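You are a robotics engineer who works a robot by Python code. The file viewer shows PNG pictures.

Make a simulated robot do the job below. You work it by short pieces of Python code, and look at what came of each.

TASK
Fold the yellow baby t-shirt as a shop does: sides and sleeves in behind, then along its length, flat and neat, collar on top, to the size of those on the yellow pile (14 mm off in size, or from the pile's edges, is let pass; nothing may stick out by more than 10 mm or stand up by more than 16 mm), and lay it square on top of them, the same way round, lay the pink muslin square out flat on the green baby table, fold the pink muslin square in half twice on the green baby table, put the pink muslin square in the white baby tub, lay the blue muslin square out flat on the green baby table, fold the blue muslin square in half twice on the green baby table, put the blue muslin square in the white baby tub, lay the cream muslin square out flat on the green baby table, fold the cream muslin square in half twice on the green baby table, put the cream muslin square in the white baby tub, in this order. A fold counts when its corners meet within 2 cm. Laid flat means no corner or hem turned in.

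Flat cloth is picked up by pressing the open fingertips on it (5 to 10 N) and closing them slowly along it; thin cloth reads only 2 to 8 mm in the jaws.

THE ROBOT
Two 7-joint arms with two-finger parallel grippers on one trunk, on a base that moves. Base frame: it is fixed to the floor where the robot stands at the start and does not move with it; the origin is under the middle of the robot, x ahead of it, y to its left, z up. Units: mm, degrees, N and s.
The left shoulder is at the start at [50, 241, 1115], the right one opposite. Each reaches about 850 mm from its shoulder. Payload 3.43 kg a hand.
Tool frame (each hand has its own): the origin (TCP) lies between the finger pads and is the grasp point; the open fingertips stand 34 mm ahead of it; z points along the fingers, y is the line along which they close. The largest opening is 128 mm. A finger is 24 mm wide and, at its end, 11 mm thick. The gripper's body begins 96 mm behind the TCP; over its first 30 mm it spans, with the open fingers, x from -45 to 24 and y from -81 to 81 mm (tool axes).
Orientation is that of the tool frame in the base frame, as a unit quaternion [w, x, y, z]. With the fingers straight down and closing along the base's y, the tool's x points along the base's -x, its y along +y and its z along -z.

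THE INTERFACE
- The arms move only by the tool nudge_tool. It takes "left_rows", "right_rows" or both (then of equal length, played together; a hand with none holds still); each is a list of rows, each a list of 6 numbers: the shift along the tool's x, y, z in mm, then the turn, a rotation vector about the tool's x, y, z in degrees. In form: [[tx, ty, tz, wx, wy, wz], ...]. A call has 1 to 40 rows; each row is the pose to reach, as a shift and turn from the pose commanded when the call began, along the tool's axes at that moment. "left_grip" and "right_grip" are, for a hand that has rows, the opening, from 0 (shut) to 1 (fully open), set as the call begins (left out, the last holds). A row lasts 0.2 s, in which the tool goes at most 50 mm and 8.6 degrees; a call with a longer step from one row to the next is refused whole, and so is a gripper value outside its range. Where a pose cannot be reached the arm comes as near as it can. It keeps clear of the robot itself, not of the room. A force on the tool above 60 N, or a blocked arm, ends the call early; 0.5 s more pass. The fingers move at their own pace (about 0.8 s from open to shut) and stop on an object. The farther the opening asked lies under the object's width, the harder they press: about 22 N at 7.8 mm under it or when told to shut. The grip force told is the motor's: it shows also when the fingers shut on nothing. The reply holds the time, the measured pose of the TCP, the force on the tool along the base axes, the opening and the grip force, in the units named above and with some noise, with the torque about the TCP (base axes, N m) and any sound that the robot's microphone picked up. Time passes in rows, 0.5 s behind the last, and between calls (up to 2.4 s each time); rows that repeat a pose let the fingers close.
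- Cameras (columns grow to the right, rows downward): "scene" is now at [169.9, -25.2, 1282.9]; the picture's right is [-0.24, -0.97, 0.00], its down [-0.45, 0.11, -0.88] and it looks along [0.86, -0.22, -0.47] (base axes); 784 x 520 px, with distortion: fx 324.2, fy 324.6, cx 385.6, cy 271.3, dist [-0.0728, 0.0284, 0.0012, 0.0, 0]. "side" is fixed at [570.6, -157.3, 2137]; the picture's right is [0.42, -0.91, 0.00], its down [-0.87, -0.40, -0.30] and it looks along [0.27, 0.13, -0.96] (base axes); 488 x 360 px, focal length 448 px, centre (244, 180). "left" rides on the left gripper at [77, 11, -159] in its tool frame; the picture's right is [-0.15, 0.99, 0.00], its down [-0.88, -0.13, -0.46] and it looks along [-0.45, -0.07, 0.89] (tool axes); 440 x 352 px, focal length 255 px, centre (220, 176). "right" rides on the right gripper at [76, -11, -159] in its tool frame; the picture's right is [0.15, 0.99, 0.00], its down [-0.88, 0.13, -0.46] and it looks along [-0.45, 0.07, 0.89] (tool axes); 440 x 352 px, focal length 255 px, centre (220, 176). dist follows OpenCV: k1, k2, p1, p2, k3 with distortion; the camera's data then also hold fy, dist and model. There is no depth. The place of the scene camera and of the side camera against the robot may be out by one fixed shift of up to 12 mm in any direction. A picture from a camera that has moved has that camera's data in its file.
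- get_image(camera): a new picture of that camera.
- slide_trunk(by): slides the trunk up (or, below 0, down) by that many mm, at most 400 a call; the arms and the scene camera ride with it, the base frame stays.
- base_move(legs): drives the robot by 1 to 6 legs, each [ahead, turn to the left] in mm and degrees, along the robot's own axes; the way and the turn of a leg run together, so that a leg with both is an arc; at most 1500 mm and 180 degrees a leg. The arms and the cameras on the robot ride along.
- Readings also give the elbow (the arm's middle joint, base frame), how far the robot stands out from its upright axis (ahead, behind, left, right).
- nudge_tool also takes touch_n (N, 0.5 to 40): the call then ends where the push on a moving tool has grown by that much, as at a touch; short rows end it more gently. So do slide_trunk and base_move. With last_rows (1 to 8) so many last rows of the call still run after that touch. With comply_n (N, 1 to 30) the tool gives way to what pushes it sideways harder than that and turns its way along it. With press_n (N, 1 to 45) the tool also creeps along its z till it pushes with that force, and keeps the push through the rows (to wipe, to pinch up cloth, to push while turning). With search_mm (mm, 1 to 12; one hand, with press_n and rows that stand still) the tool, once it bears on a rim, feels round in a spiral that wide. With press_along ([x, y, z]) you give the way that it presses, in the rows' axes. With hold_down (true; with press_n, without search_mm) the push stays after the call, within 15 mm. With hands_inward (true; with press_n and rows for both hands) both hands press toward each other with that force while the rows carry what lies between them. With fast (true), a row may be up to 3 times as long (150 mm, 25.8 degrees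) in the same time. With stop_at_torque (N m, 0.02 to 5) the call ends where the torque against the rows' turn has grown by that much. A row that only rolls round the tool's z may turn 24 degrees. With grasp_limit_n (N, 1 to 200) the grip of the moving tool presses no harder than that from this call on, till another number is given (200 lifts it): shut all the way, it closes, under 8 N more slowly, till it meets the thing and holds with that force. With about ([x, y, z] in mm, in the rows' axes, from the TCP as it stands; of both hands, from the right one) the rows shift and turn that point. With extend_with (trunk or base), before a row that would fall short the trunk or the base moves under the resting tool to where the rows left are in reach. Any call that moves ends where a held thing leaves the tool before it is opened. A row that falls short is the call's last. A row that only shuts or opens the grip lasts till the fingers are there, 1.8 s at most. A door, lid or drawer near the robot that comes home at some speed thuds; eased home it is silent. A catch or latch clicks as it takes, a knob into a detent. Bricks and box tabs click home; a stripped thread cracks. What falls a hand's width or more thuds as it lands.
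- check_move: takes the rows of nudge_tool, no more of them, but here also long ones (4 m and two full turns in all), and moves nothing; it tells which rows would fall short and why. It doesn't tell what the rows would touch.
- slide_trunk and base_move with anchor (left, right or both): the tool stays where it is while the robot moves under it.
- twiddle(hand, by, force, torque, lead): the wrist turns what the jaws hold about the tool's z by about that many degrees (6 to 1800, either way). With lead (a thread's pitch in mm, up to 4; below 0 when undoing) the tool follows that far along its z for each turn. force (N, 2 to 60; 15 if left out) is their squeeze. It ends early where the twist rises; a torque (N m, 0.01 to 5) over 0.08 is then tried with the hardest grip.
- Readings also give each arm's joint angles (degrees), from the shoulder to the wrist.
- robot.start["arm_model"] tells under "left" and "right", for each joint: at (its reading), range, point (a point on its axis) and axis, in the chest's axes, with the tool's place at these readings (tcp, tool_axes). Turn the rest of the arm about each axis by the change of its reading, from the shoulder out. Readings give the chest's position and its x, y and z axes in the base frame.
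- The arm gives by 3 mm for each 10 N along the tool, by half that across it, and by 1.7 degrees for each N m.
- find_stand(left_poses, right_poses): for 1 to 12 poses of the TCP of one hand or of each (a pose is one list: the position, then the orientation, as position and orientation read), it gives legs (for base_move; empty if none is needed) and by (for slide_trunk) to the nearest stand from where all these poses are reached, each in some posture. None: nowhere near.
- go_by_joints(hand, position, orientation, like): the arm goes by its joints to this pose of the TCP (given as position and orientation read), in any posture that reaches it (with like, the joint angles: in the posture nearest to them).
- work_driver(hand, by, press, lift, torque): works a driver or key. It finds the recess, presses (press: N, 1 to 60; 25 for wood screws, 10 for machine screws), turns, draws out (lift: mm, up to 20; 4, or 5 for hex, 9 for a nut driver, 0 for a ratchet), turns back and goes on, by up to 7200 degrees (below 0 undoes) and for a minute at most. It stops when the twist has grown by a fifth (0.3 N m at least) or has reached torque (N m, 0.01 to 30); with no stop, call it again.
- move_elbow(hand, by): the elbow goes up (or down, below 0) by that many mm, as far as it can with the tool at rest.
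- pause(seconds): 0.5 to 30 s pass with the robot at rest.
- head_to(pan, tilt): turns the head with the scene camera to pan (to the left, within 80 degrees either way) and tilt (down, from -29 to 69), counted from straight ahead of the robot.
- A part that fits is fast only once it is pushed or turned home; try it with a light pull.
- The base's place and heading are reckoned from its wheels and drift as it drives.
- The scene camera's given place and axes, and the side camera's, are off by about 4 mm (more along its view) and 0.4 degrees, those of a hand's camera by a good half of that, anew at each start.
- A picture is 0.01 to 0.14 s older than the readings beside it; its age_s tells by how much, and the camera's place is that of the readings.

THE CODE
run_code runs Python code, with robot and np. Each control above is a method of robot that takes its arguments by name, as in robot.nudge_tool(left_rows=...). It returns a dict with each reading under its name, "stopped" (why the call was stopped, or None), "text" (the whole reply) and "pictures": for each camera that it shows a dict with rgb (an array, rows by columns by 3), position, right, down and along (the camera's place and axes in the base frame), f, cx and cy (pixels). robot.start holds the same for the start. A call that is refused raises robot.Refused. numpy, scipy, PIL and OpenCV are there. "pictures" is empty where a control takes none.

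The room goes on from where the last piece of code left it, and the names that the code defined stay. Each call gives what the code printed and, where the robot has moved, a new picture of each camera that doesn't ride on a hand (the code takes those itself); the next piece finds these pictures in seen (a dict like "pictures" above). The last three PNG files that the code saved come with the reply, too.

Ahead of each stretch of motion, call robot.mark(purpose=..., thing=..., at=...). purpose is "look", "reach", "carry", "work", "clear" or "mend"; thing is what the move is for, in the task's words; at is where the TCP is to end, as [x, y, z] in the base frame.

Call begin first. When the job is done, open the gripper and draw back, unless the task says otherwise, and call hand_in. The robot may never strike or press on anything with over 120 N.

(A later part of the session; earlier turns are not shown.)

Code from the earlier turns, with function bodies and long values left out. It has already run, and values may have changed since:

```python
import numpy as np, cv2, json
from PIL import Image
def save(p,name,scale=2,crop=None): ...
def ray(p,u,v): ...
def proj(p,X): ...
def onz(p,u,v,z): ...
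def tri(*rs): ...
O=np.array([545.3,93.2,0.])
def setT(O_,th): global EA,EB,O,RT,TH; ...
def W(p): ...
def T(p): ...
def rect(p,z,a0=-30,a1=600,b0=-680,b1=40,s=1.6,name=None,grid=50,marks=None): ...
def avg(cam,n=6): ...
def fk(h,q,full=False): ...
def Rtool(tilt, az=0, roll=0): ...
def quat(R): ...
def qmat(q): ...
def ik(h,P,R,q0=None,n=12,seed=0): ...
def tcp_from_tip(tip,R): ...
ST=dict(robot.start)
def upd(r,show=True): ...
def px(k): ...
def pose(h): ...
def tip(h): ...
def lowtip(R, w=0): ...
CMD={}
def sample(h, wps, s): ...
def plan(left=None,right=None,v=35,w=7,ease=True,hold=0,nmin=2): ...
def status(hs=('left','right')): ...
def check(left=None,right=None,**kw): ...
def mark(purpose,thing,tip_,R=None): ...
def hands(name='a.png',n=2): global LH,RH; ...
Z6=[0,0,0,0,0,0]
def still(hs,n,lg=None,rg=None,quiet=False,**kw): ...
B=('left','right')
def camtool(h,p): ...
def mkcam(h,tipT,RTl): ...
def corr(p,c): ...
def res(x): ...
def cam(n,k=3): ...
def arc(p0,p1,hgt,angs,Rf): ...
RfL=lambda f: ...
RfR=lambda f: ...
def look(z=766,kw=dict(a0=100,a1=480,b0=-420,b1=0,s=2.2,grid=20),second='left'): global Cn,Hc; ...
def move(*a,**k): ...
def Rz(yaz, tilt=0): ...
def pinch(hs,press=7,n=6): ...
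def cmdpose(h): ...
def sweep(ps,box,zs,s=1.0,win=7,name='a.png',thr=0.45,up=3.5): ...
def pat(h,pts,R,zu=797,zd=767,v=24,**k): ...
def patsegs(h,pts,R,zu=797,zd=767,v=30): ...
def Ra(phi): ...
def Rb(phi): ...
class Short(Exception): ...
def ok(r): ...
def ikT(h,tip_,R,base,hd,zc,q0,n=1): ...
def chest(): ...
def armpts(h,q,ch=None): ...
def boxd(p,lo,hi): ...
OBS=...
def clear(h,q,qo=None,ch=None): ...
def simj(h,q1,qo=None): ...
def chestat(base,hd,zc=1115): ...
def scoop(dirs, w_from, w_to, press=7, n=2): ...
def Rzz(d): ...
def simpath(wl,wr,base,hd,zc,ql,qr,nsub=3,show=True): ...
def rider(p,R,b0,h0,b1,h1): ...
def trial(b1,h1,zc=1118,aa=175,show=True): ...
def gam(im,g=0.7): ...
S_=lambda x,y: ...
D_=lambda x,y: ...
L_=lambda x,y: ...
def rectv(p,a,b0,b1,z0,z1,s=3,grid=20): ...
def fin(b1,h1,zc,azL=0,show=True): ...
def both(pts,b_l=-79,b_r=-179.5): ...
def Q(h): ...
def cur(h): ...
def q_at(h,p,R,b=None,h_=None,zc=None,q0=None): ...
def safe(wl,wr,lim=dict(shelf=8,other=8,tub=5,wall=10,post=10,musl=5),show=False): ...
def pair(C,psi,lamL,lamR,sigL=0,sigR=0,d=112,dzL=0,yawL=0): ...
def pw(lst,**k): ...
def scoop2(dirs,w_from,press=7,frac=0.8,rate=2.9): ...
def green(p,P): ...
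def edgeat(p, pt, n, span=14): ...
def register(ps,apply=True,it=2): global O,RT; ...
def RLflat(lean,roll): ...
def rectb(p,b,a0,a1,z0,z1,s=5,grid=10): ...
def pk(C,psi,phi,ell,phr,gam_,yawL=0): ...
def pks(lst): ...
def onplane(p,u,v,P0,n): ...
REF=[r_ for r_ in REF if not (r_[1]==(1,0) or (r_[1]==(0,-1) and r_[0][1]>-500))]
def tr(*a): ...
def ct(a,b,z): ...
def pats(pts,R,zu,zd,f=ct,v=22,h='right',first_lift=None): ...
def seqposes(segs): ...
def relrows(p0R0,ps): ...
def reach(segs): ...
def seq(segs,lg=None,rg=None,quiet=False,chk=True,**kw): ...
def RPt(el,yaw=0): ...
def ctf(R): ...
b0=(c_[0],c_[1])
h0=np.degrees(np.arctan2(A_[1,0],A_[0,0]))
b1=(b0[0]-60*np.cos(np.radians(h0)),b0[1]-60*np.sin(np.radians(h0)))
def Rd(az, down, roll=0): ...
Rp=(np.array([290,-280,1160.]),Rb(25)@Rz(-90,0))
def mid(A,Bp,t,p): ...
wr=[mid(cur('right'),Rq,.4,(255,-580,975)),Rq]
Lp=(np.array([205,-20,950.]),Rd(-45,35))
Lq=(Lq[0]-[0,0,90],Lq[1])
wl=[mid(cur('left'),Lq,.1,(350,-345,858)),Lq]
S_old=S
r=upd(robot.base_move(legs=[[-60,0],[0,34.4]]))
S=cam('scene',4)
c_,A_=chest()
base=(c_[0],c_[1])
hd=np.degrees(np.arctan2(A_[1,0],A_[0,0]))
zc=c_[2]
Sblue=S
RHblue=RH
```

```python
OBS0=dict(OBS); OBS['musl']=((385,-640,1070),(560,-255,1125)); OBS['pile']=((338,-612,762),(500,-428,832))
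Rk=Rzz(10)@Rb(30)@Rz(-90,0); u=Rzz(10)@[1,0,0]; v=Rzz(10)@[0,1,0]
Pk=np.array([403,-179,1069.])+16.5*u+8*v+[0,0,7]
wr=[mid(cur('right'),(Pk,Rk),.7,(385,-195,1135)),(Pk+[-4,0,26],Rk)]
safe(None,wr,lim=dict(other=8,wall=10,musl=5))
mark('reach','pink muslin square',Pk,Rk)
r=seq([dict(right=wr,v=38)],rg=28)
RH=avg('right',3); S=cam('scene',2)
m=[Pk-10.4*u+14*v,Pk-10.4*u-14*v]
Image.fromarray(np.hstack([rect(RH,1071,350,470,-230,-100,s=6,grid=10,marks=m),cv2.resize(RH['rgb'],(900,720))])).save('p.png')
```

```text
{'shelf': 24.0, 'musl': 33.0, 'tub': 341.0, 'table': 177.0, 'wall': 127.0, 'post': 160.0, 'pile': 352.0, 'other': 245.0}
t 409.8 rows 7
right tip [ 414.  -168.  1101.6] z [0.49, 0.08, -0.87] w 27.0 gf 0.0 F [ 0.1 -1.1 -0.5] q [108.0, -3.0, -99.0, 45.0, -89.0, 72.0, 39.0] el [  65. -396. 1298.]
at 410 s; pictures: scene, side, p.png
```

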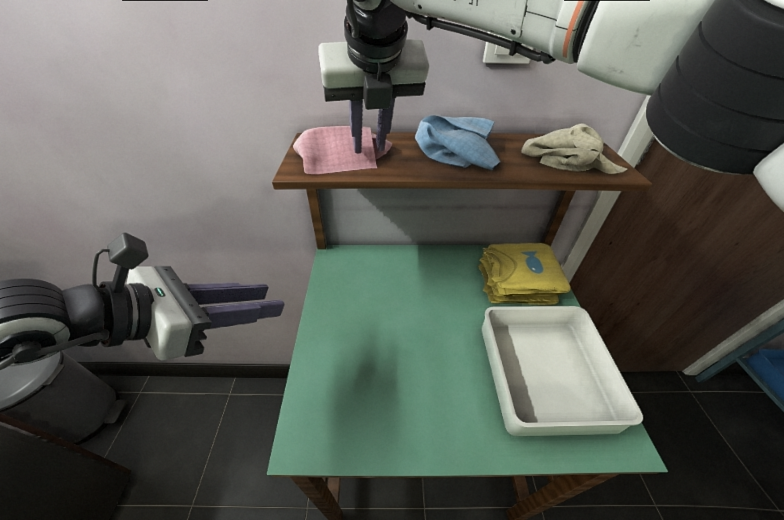

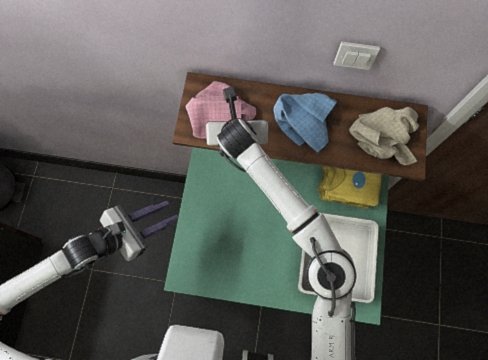

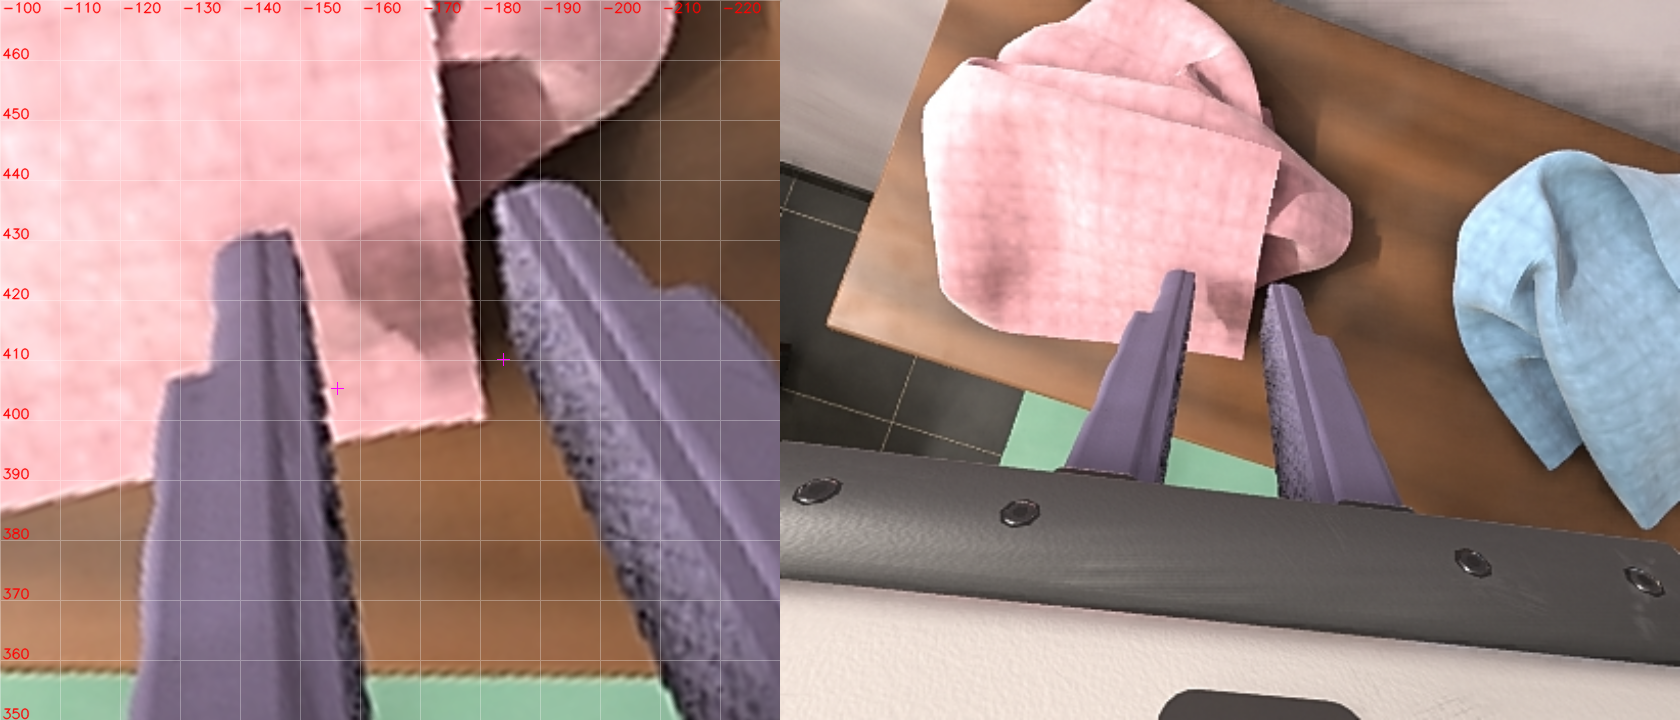

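```python
def pinchv(hs,press=7,n=6,pre=3):
    # press straight down, then close slowly along the cloth
    def go(k,g):
        a={h+'_rows':[Z6]*k for h in hs}
        if g:
            for h in hs: a[h+'_grip']=0.
            a['grasp_limit_n']=200
        d=[pose(h)[1].T@np.array([0,0,-1.]) for h in hs]
        if d[0][2]<0.995 and all(np.linalg.norm(x-d[0])<0.1 for x in d): a['press_along']=[float(round(x,3)) for x in np.mean(d,0)]
        r=upd(robot.nudge_tool(**a,press_n=press))
        ex=[l for l in r['text'].split('\n') if l.split(':')[0] not in robot.start and 'joints allow' not in l and 'mean force' not in l]
        if ex: print(ex)
        for h in hs: CMD[h]=None
    go(pre,False); print('pressed',[(tip(h).round(1).tolist(),ST[h+'_ft_force'][2]) for h in hs]); go(n,True); print('t',ST['t']); status(hs)
Pk=np.array([401.5,-180,1069.])+15*u+8*v+[0,0,8]
r=seq([dict(right=[(Pk,Rk)],v=12)])
pinchv(['right'])
RH=avg('right',2); save(RH,'r.png',2.5)
```

```text
t 411.0 rows 5
right tip [ 414.4 -169.8 1079.6] z [0.49, 0.09, -0.86] w 26.8 gf 0.1 F [-0.3 -3.1  2.5] q [106.0, -2.0, -100.0, 48.0, -91.0, 70.0, 41.0] el [  68. -403. 1289.]
pressed [([414.2, -169.1, 1076.7], 4.6)]
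t 413.8
right tip [ 414.5 -167.  1076.8] z [0.5, 0.09, -0.86] w 2.0 gf 22.4 F [1.  0.6 6.6] q [106.0, -1.0, -100.0, 49.0, -91.0, 69.0, 42.0] el [  69. -406. 1287.]
at 414 s; pictures: scene, side, r.png
```

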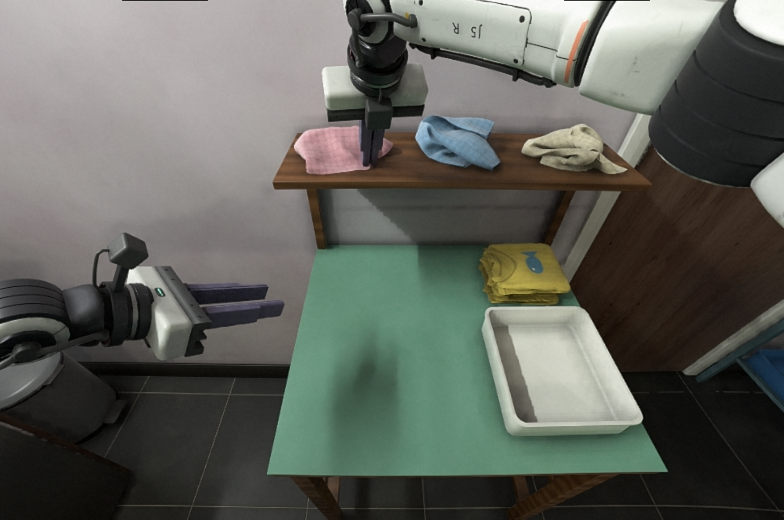

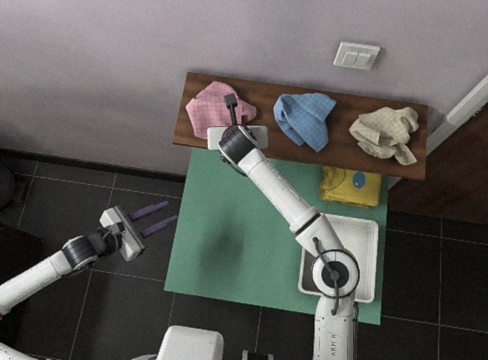

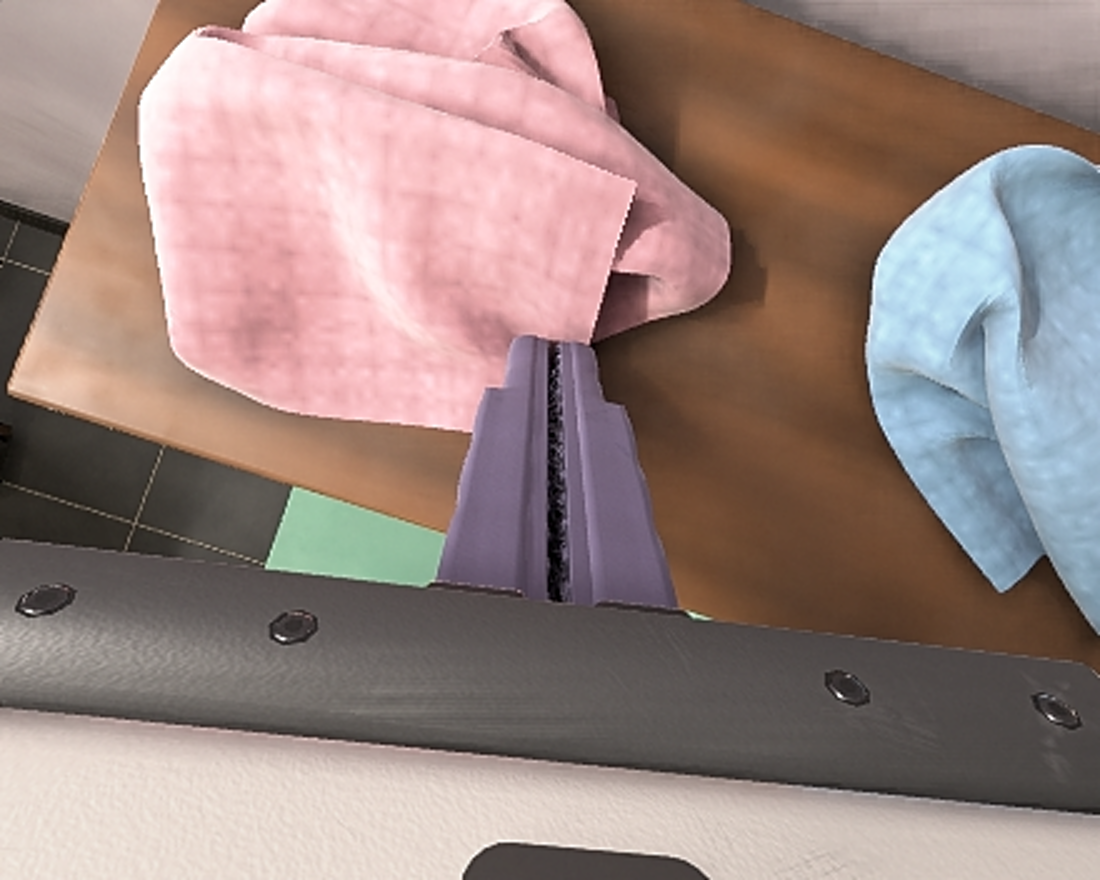

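```python
Rh=Rb(5)@Rz(-90,0)
wr=[mid(cur('right'),(0,Rh),.1,(402,-170,1130)),mid(cur('right'),(0,Rh),.5,(330,-200,1215)),(np.array([200,-235,1215.]),Rh)]
safe(None,wr,lim=dict(other=8,wall=10,musl=5))
mark('carry','pink muslin square',*wr[-1])
r=seq([dict(right=wr,v=30,hold=3)])
hands('h.png'); S=cam('scene',3); save(S,'s.png',2)
```

```text
{'shelf': 0.0, 'musl': 63.0, 'tub': 339.0, 'table': 178.0, 'wall': 127.0, 'post': 152.0, 'pile': 338.0, 'other': 237.0}
t 417.1 rows 16
right tip [ 201.4 -236.3 1214.3] z [0.08, -0.01, -1.0] w 1.8 gf 22.2 F [ 1.3 -0.3  0.4] q [125.0, 11.0, -92.0, 67.0, -64.0, 106.0, 58.0] el [  22. -470. 1383.]
at 417 s; pictures: scene, side, h.png, s.png
```

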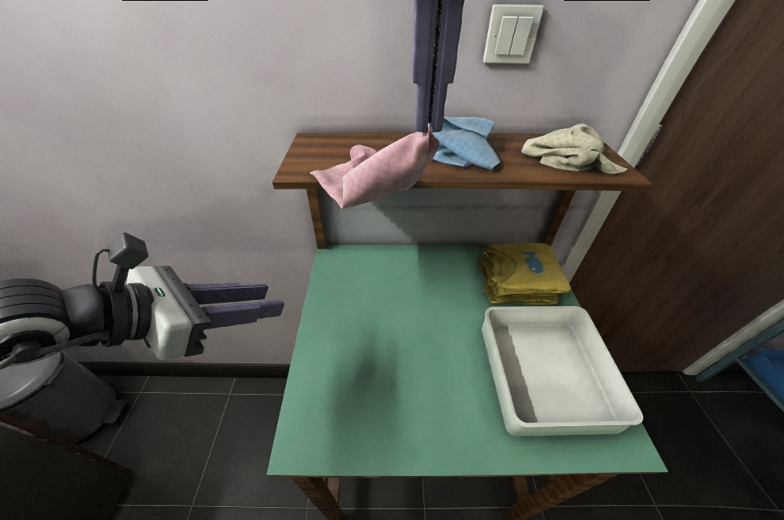

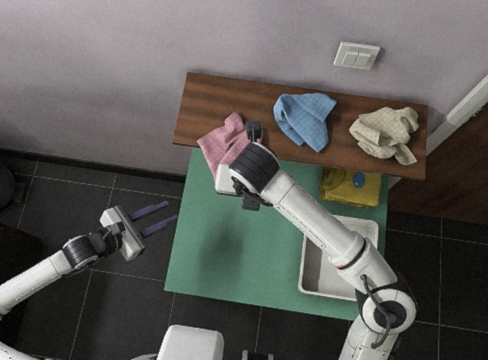

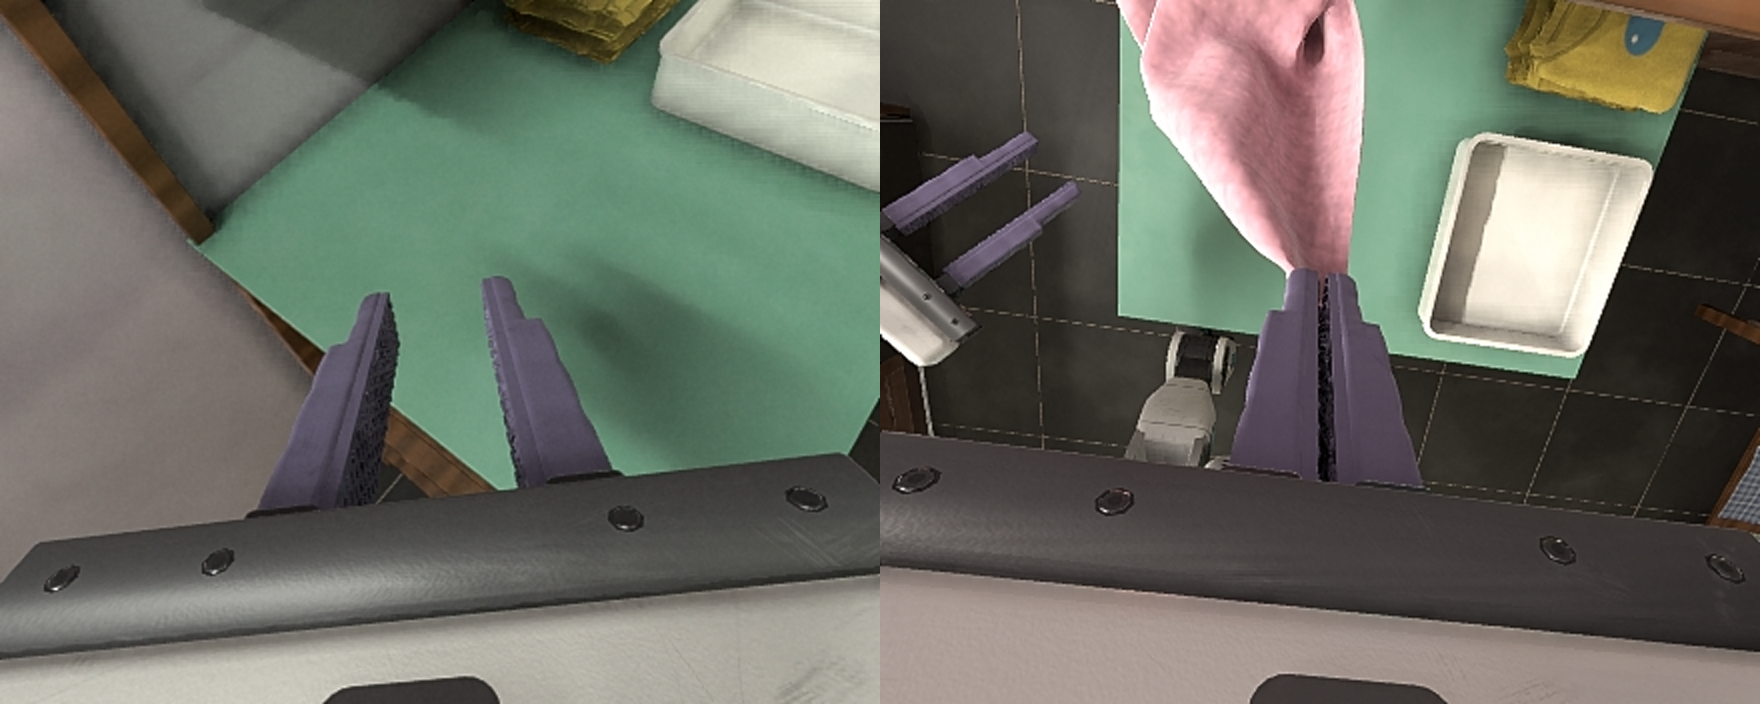

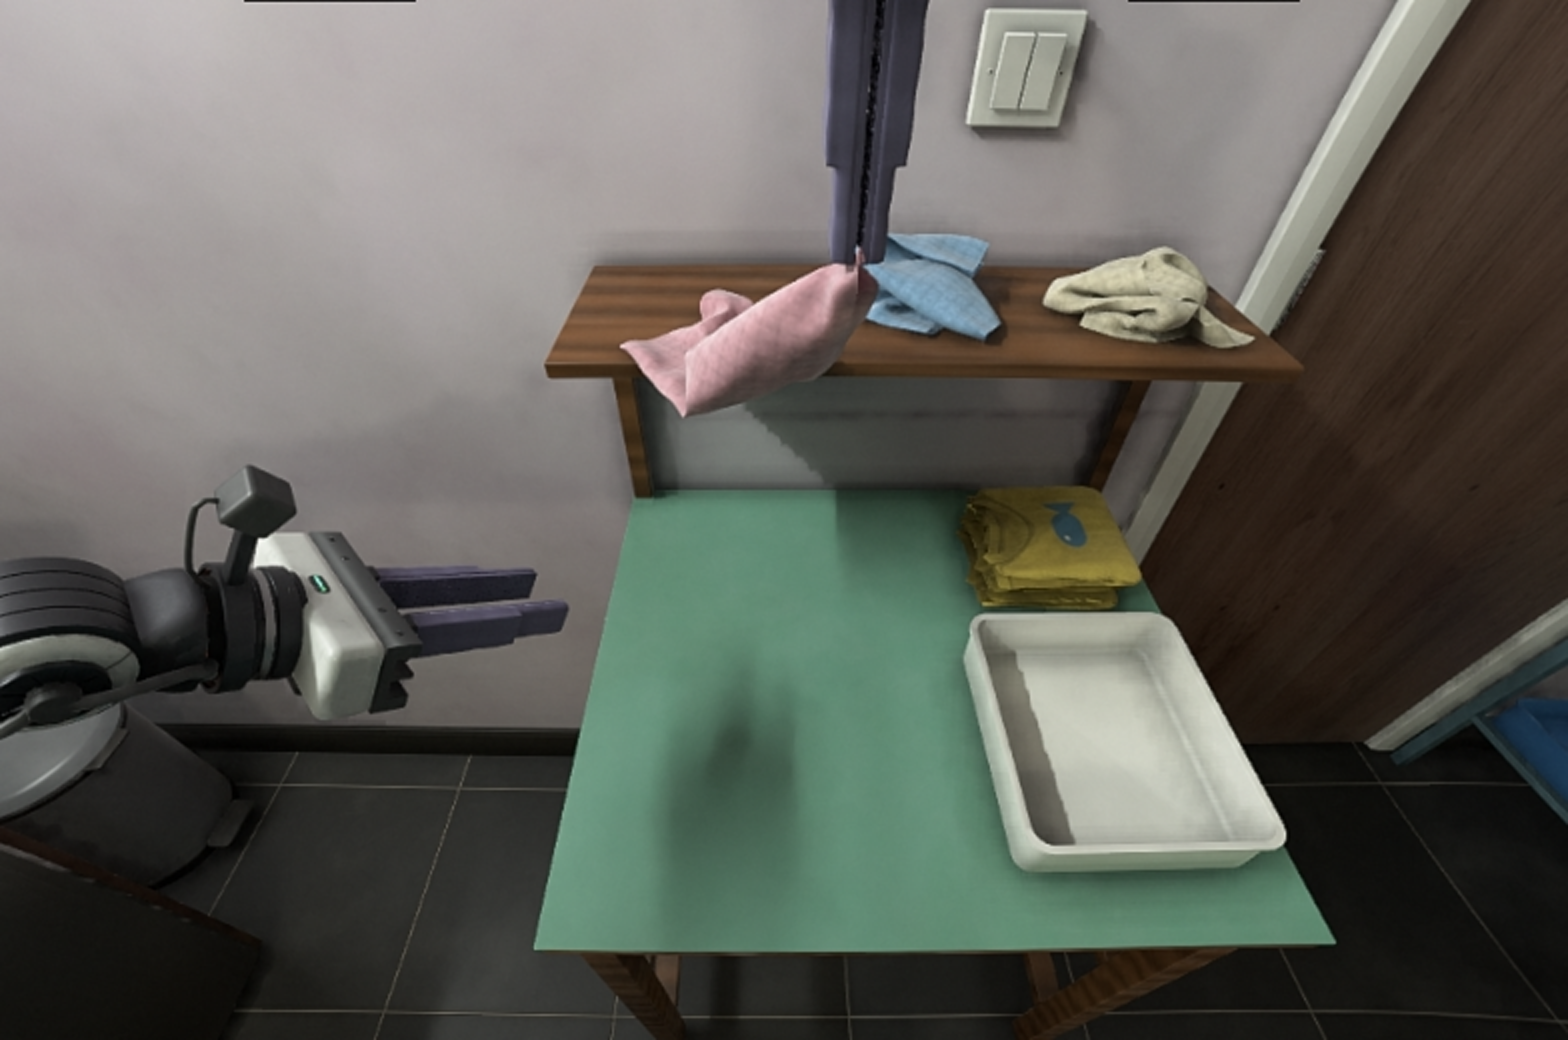

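```python
def side(k=3):
    # side camera, with its place fixed in the table frame
    p=cam('side',k); p=dict(p)
    for key in ('right','down','along'): p[key]=RT@SIDE[key]
    p['position']=W(SIDE['position']); return p
# calibrate the side camera in the table frame from the table's and the shelf's corners
Dn=cam('side',6); save(Dn,'d.png',5,(150,50,440,340))
save(S,'s.png',6,(295,110,460,220))
print(REF[:3])
```

```text
[((np.float64(4.75), np.float64(-30.0)), (-1, 0)), ((np.float64(2.5), np.float64(-280.0)), (-1, 0)), ((np.float64(2.5), np.float64(-305.0)), (-1, 0))]
at 417 s; pictures: d.png, s.png
```

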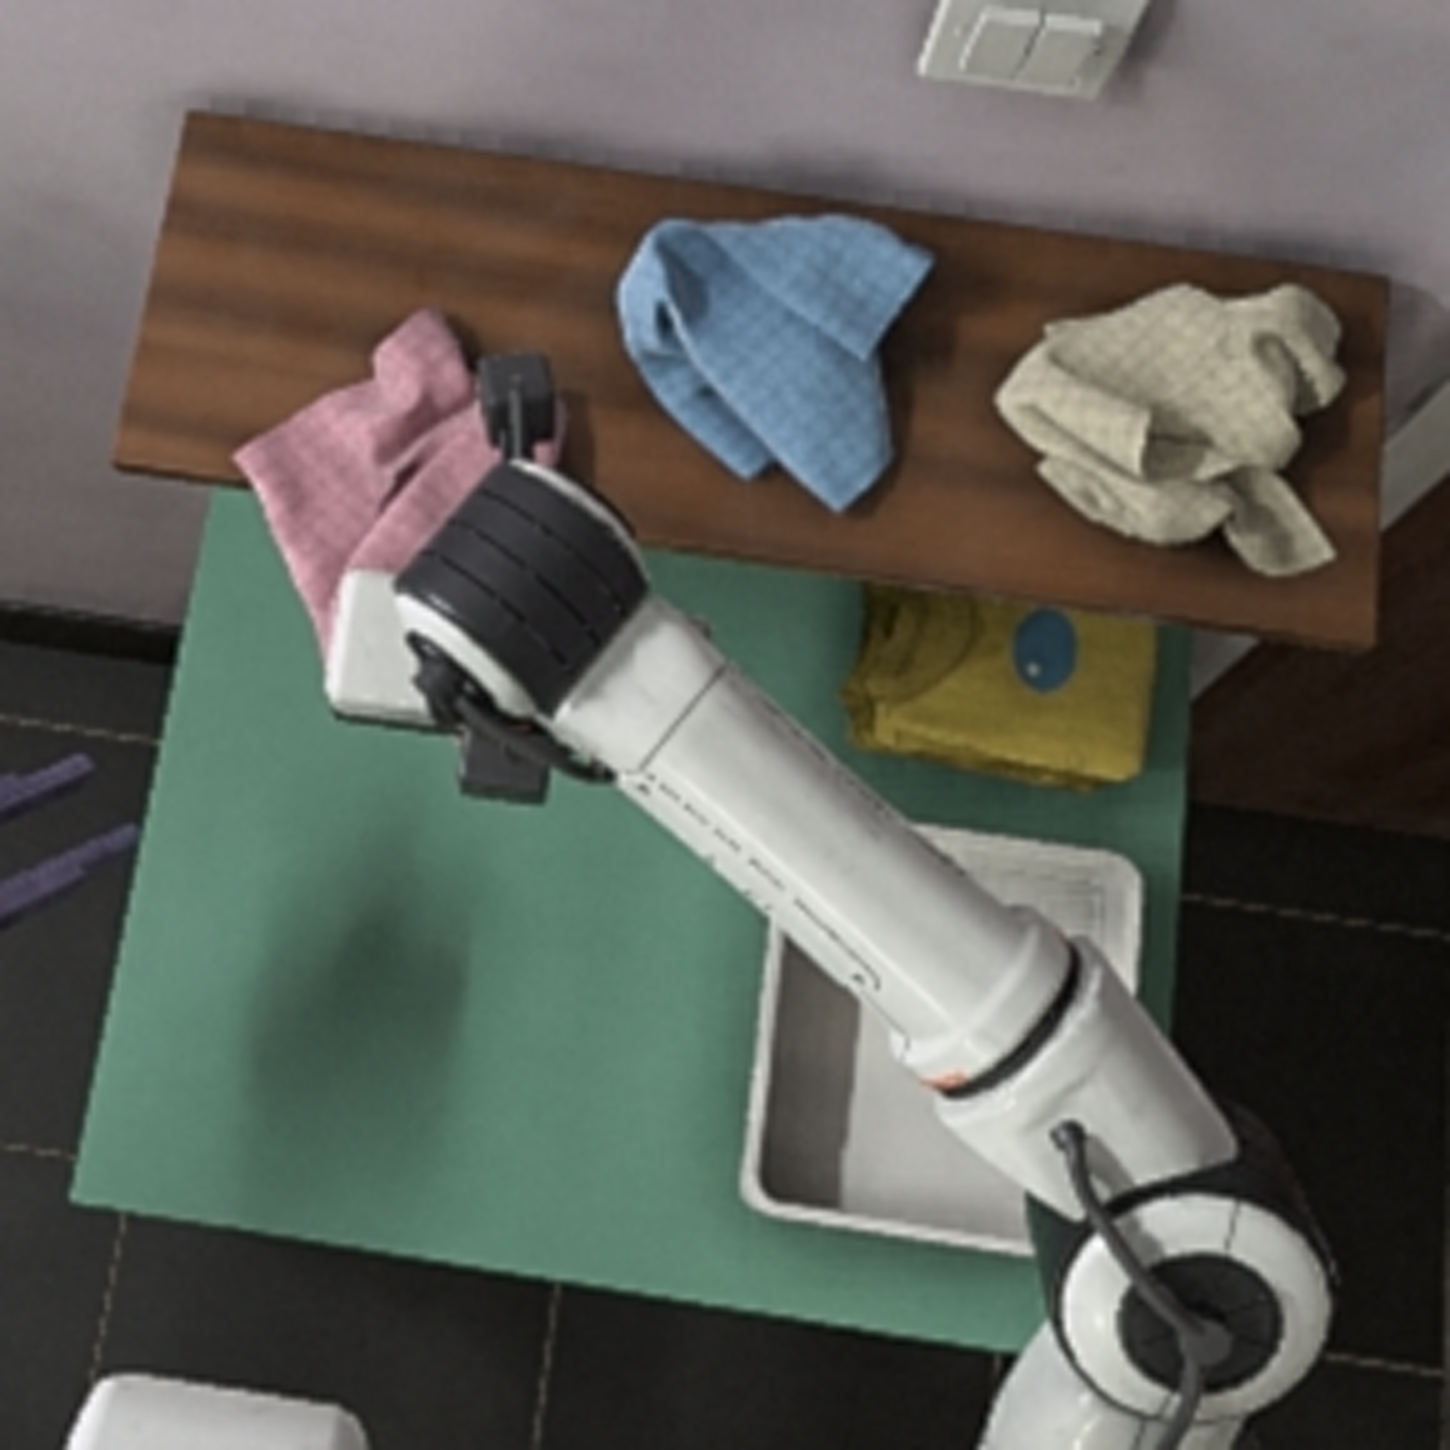

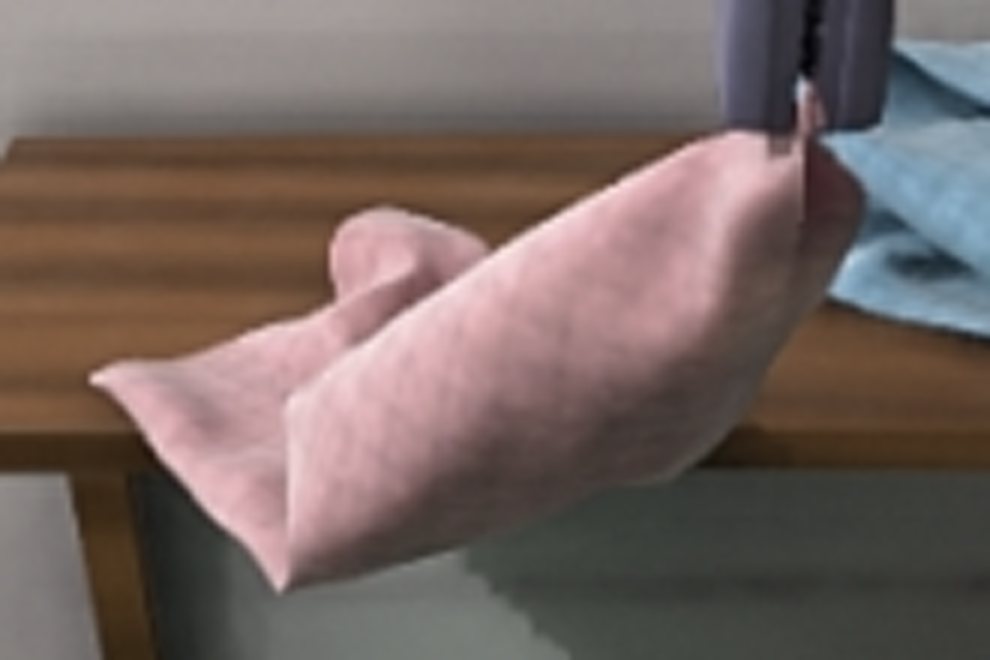

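```python
O_,RT_=O.copy(),RT.copy(); cm=dict(CMD)
register([Dn],it=3)
SIDE={k:RT.T@np.array(Dn[k]) for k in ('right','down','along')}; SIDE['position']=T(np.array(Dn['position']))
O,RT=O_,RT_; CMD.update(cm); print(SIDE)
D=side(3)
print('blue corner2',tr(ray(D,150+750/5,50+481/5),ray(RHblue,(1424-880)/2,137/2),ray(Sblue,930/2,334/2)))
print('left corner',tr(ray(D,150+232/5,50+457/5),ray(S,295+90/6,110+380/6)))
o,d=ray(S,295+283/6,110+592/6); print('low point on ray',[T(o+d*t).round() for t in (400,450,500,550)])
print('tip',tip('right'))
```

```text
n 30 shift [-1.4  0.5] deg -0.16 res 0.23
n 30 shift [-0. -0.] deg 0.0 res 0.25
n 30 shift [0. 0.] deg 0.0 res 0.25
{'right': array([ 0.1, -1. ,  0. ]), 'down': array([-0.9, -0.1, -0.3]), 'along': array([ 0.3,  0. , -1. ]), 'position': array([ -42.5, -252.7, 2134.9])}
blue corner2 (array([ 396.9, -333.1, 1074.2]), array([3.4, 3.2, 0.4]))
left corner (array([ 367.9,  -72. , 1078.3]), array([1.5, 1.5]))
low point on ray [array([ 208., -141., 1116.]), array([ 250., -135., 1088.]), array([ 291., -129., 1061.]), array([ 332., -123., 1033.])]
tip [ 201.4 -236.3 1214.3]
at 417 s; pictures: none, as the robot has not moved
```

```python
wr=[(np.array([95,-245,1205.]),Rb(0)@Rz(-90,0))]
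safe(None,wr,lim=dict(other=8,wall=10,musl=5))
mark('carry','pink muslin square',*wr[-1])
r=seq([dict(right=wr,v=22,hold=5)])
hands('h.png'); S=cam('scene',3); save(S,'s.png',2)
```

```text
{'shelf': 152.0, 'musl': 194.0, 'tub': 378.0, 'table': 178.0, 'wall': 267.0, 'post': 304.0, 'pile': 433.0, 'other': 257.0}
t 419.6 rows 12
right tip [  94.7 -244.  1205.1] z [0.0, 0.0, -1.0] w 2.0 gf 22.3 F [-0.5  0.9 -0.2] q [130.0, 20.0, -91.0, 90.0, -51.0, 102.0, 74.0] el [  -3. -519. 1399.]
at 421 s; pictures: scene, side, h.png, s.png
```

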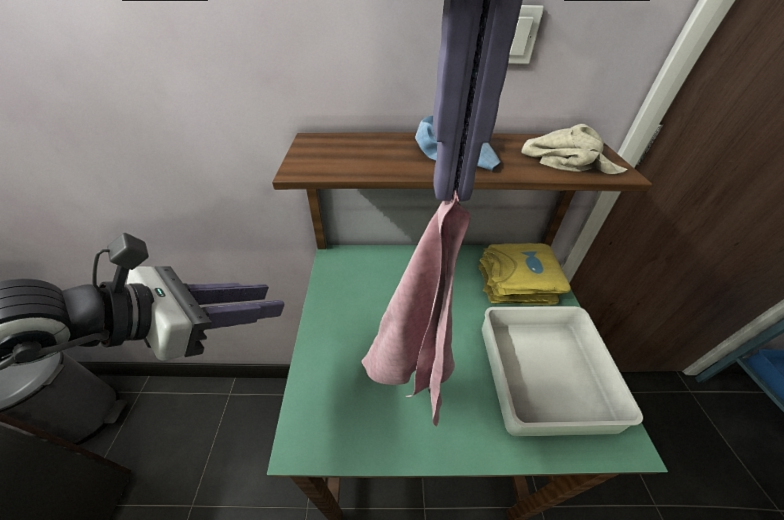

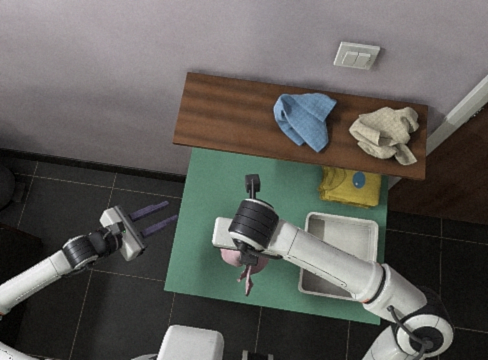

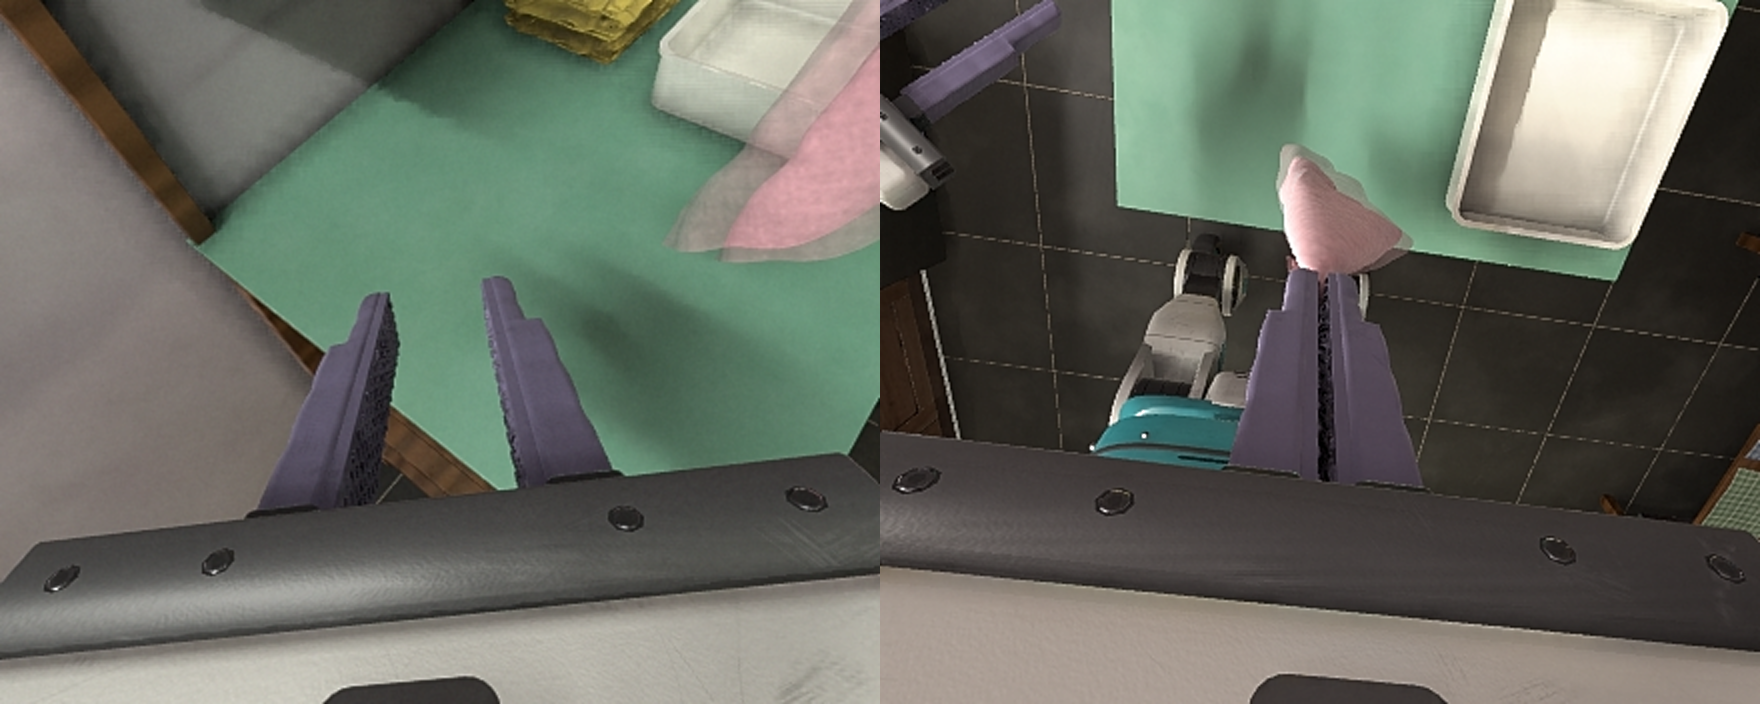

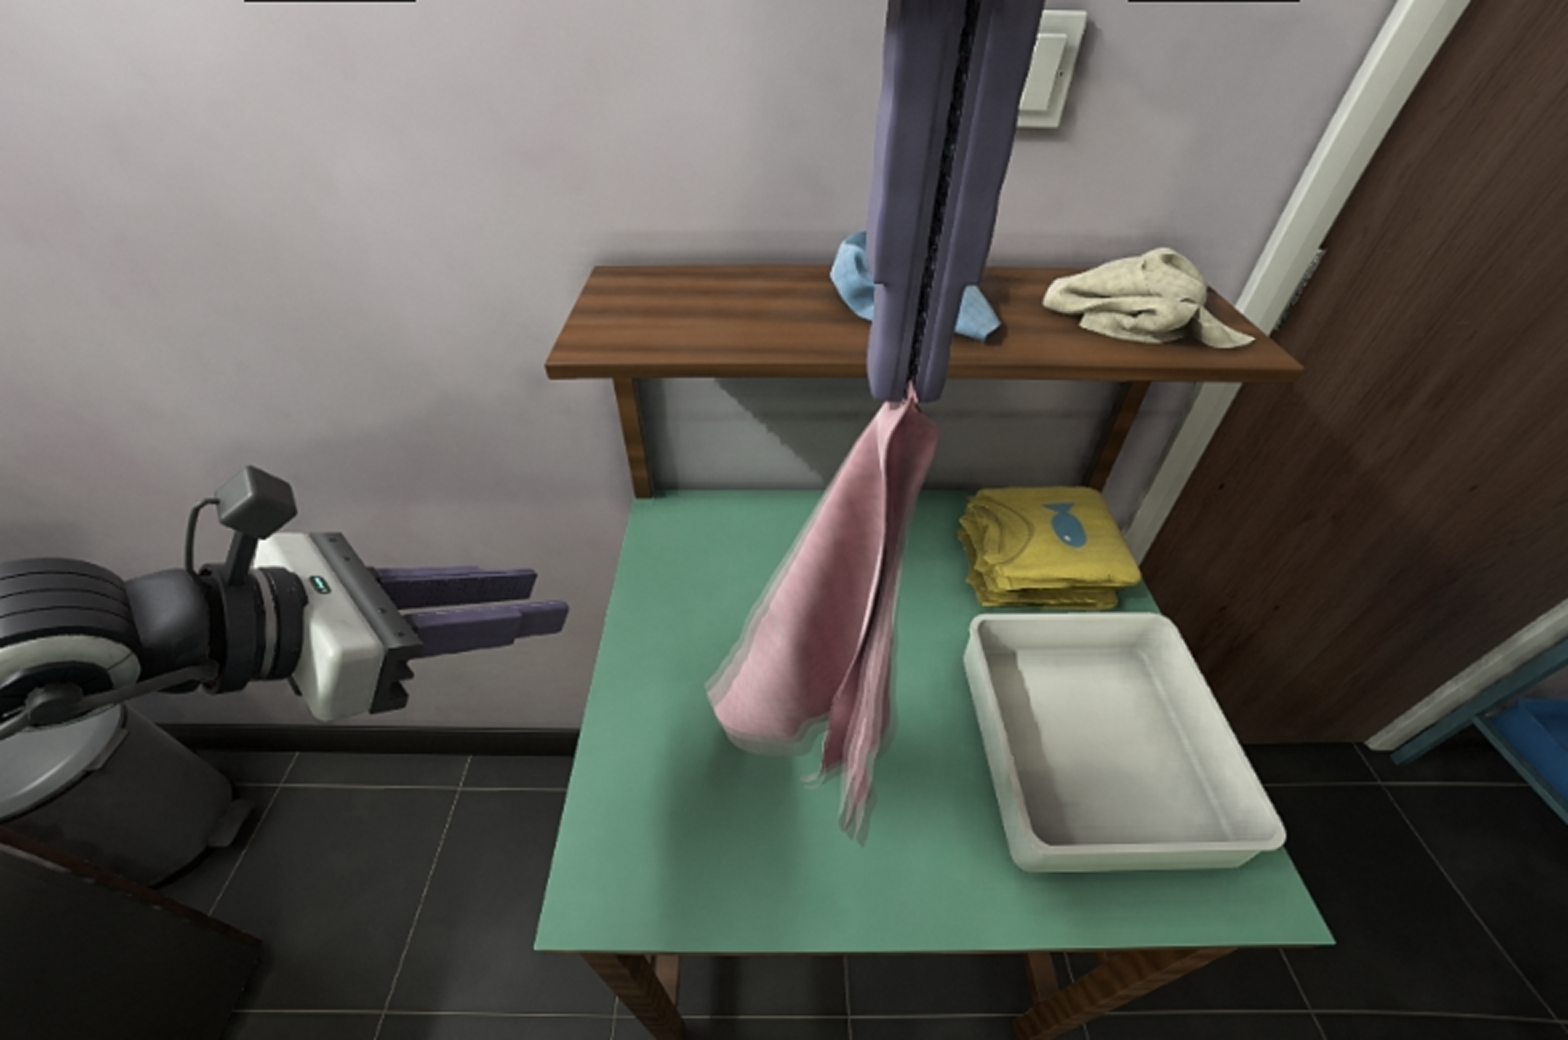

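```python
S1=cam('scene',1); L1=avg('left',1); D=side(1); S=cam('scene',1); 
print(np.abs(S1['rgb'].astype(int)-S['rgb'])[330:430,350:460].mean())
save(S,'s.png',5,(340,180,500,440)); save(D,'d.png',10,(205,220,295,310)); hands('h.png',1)
```

```text
7.436787878787879
at 424 s; pictures: s.png, d.png, h.png
```

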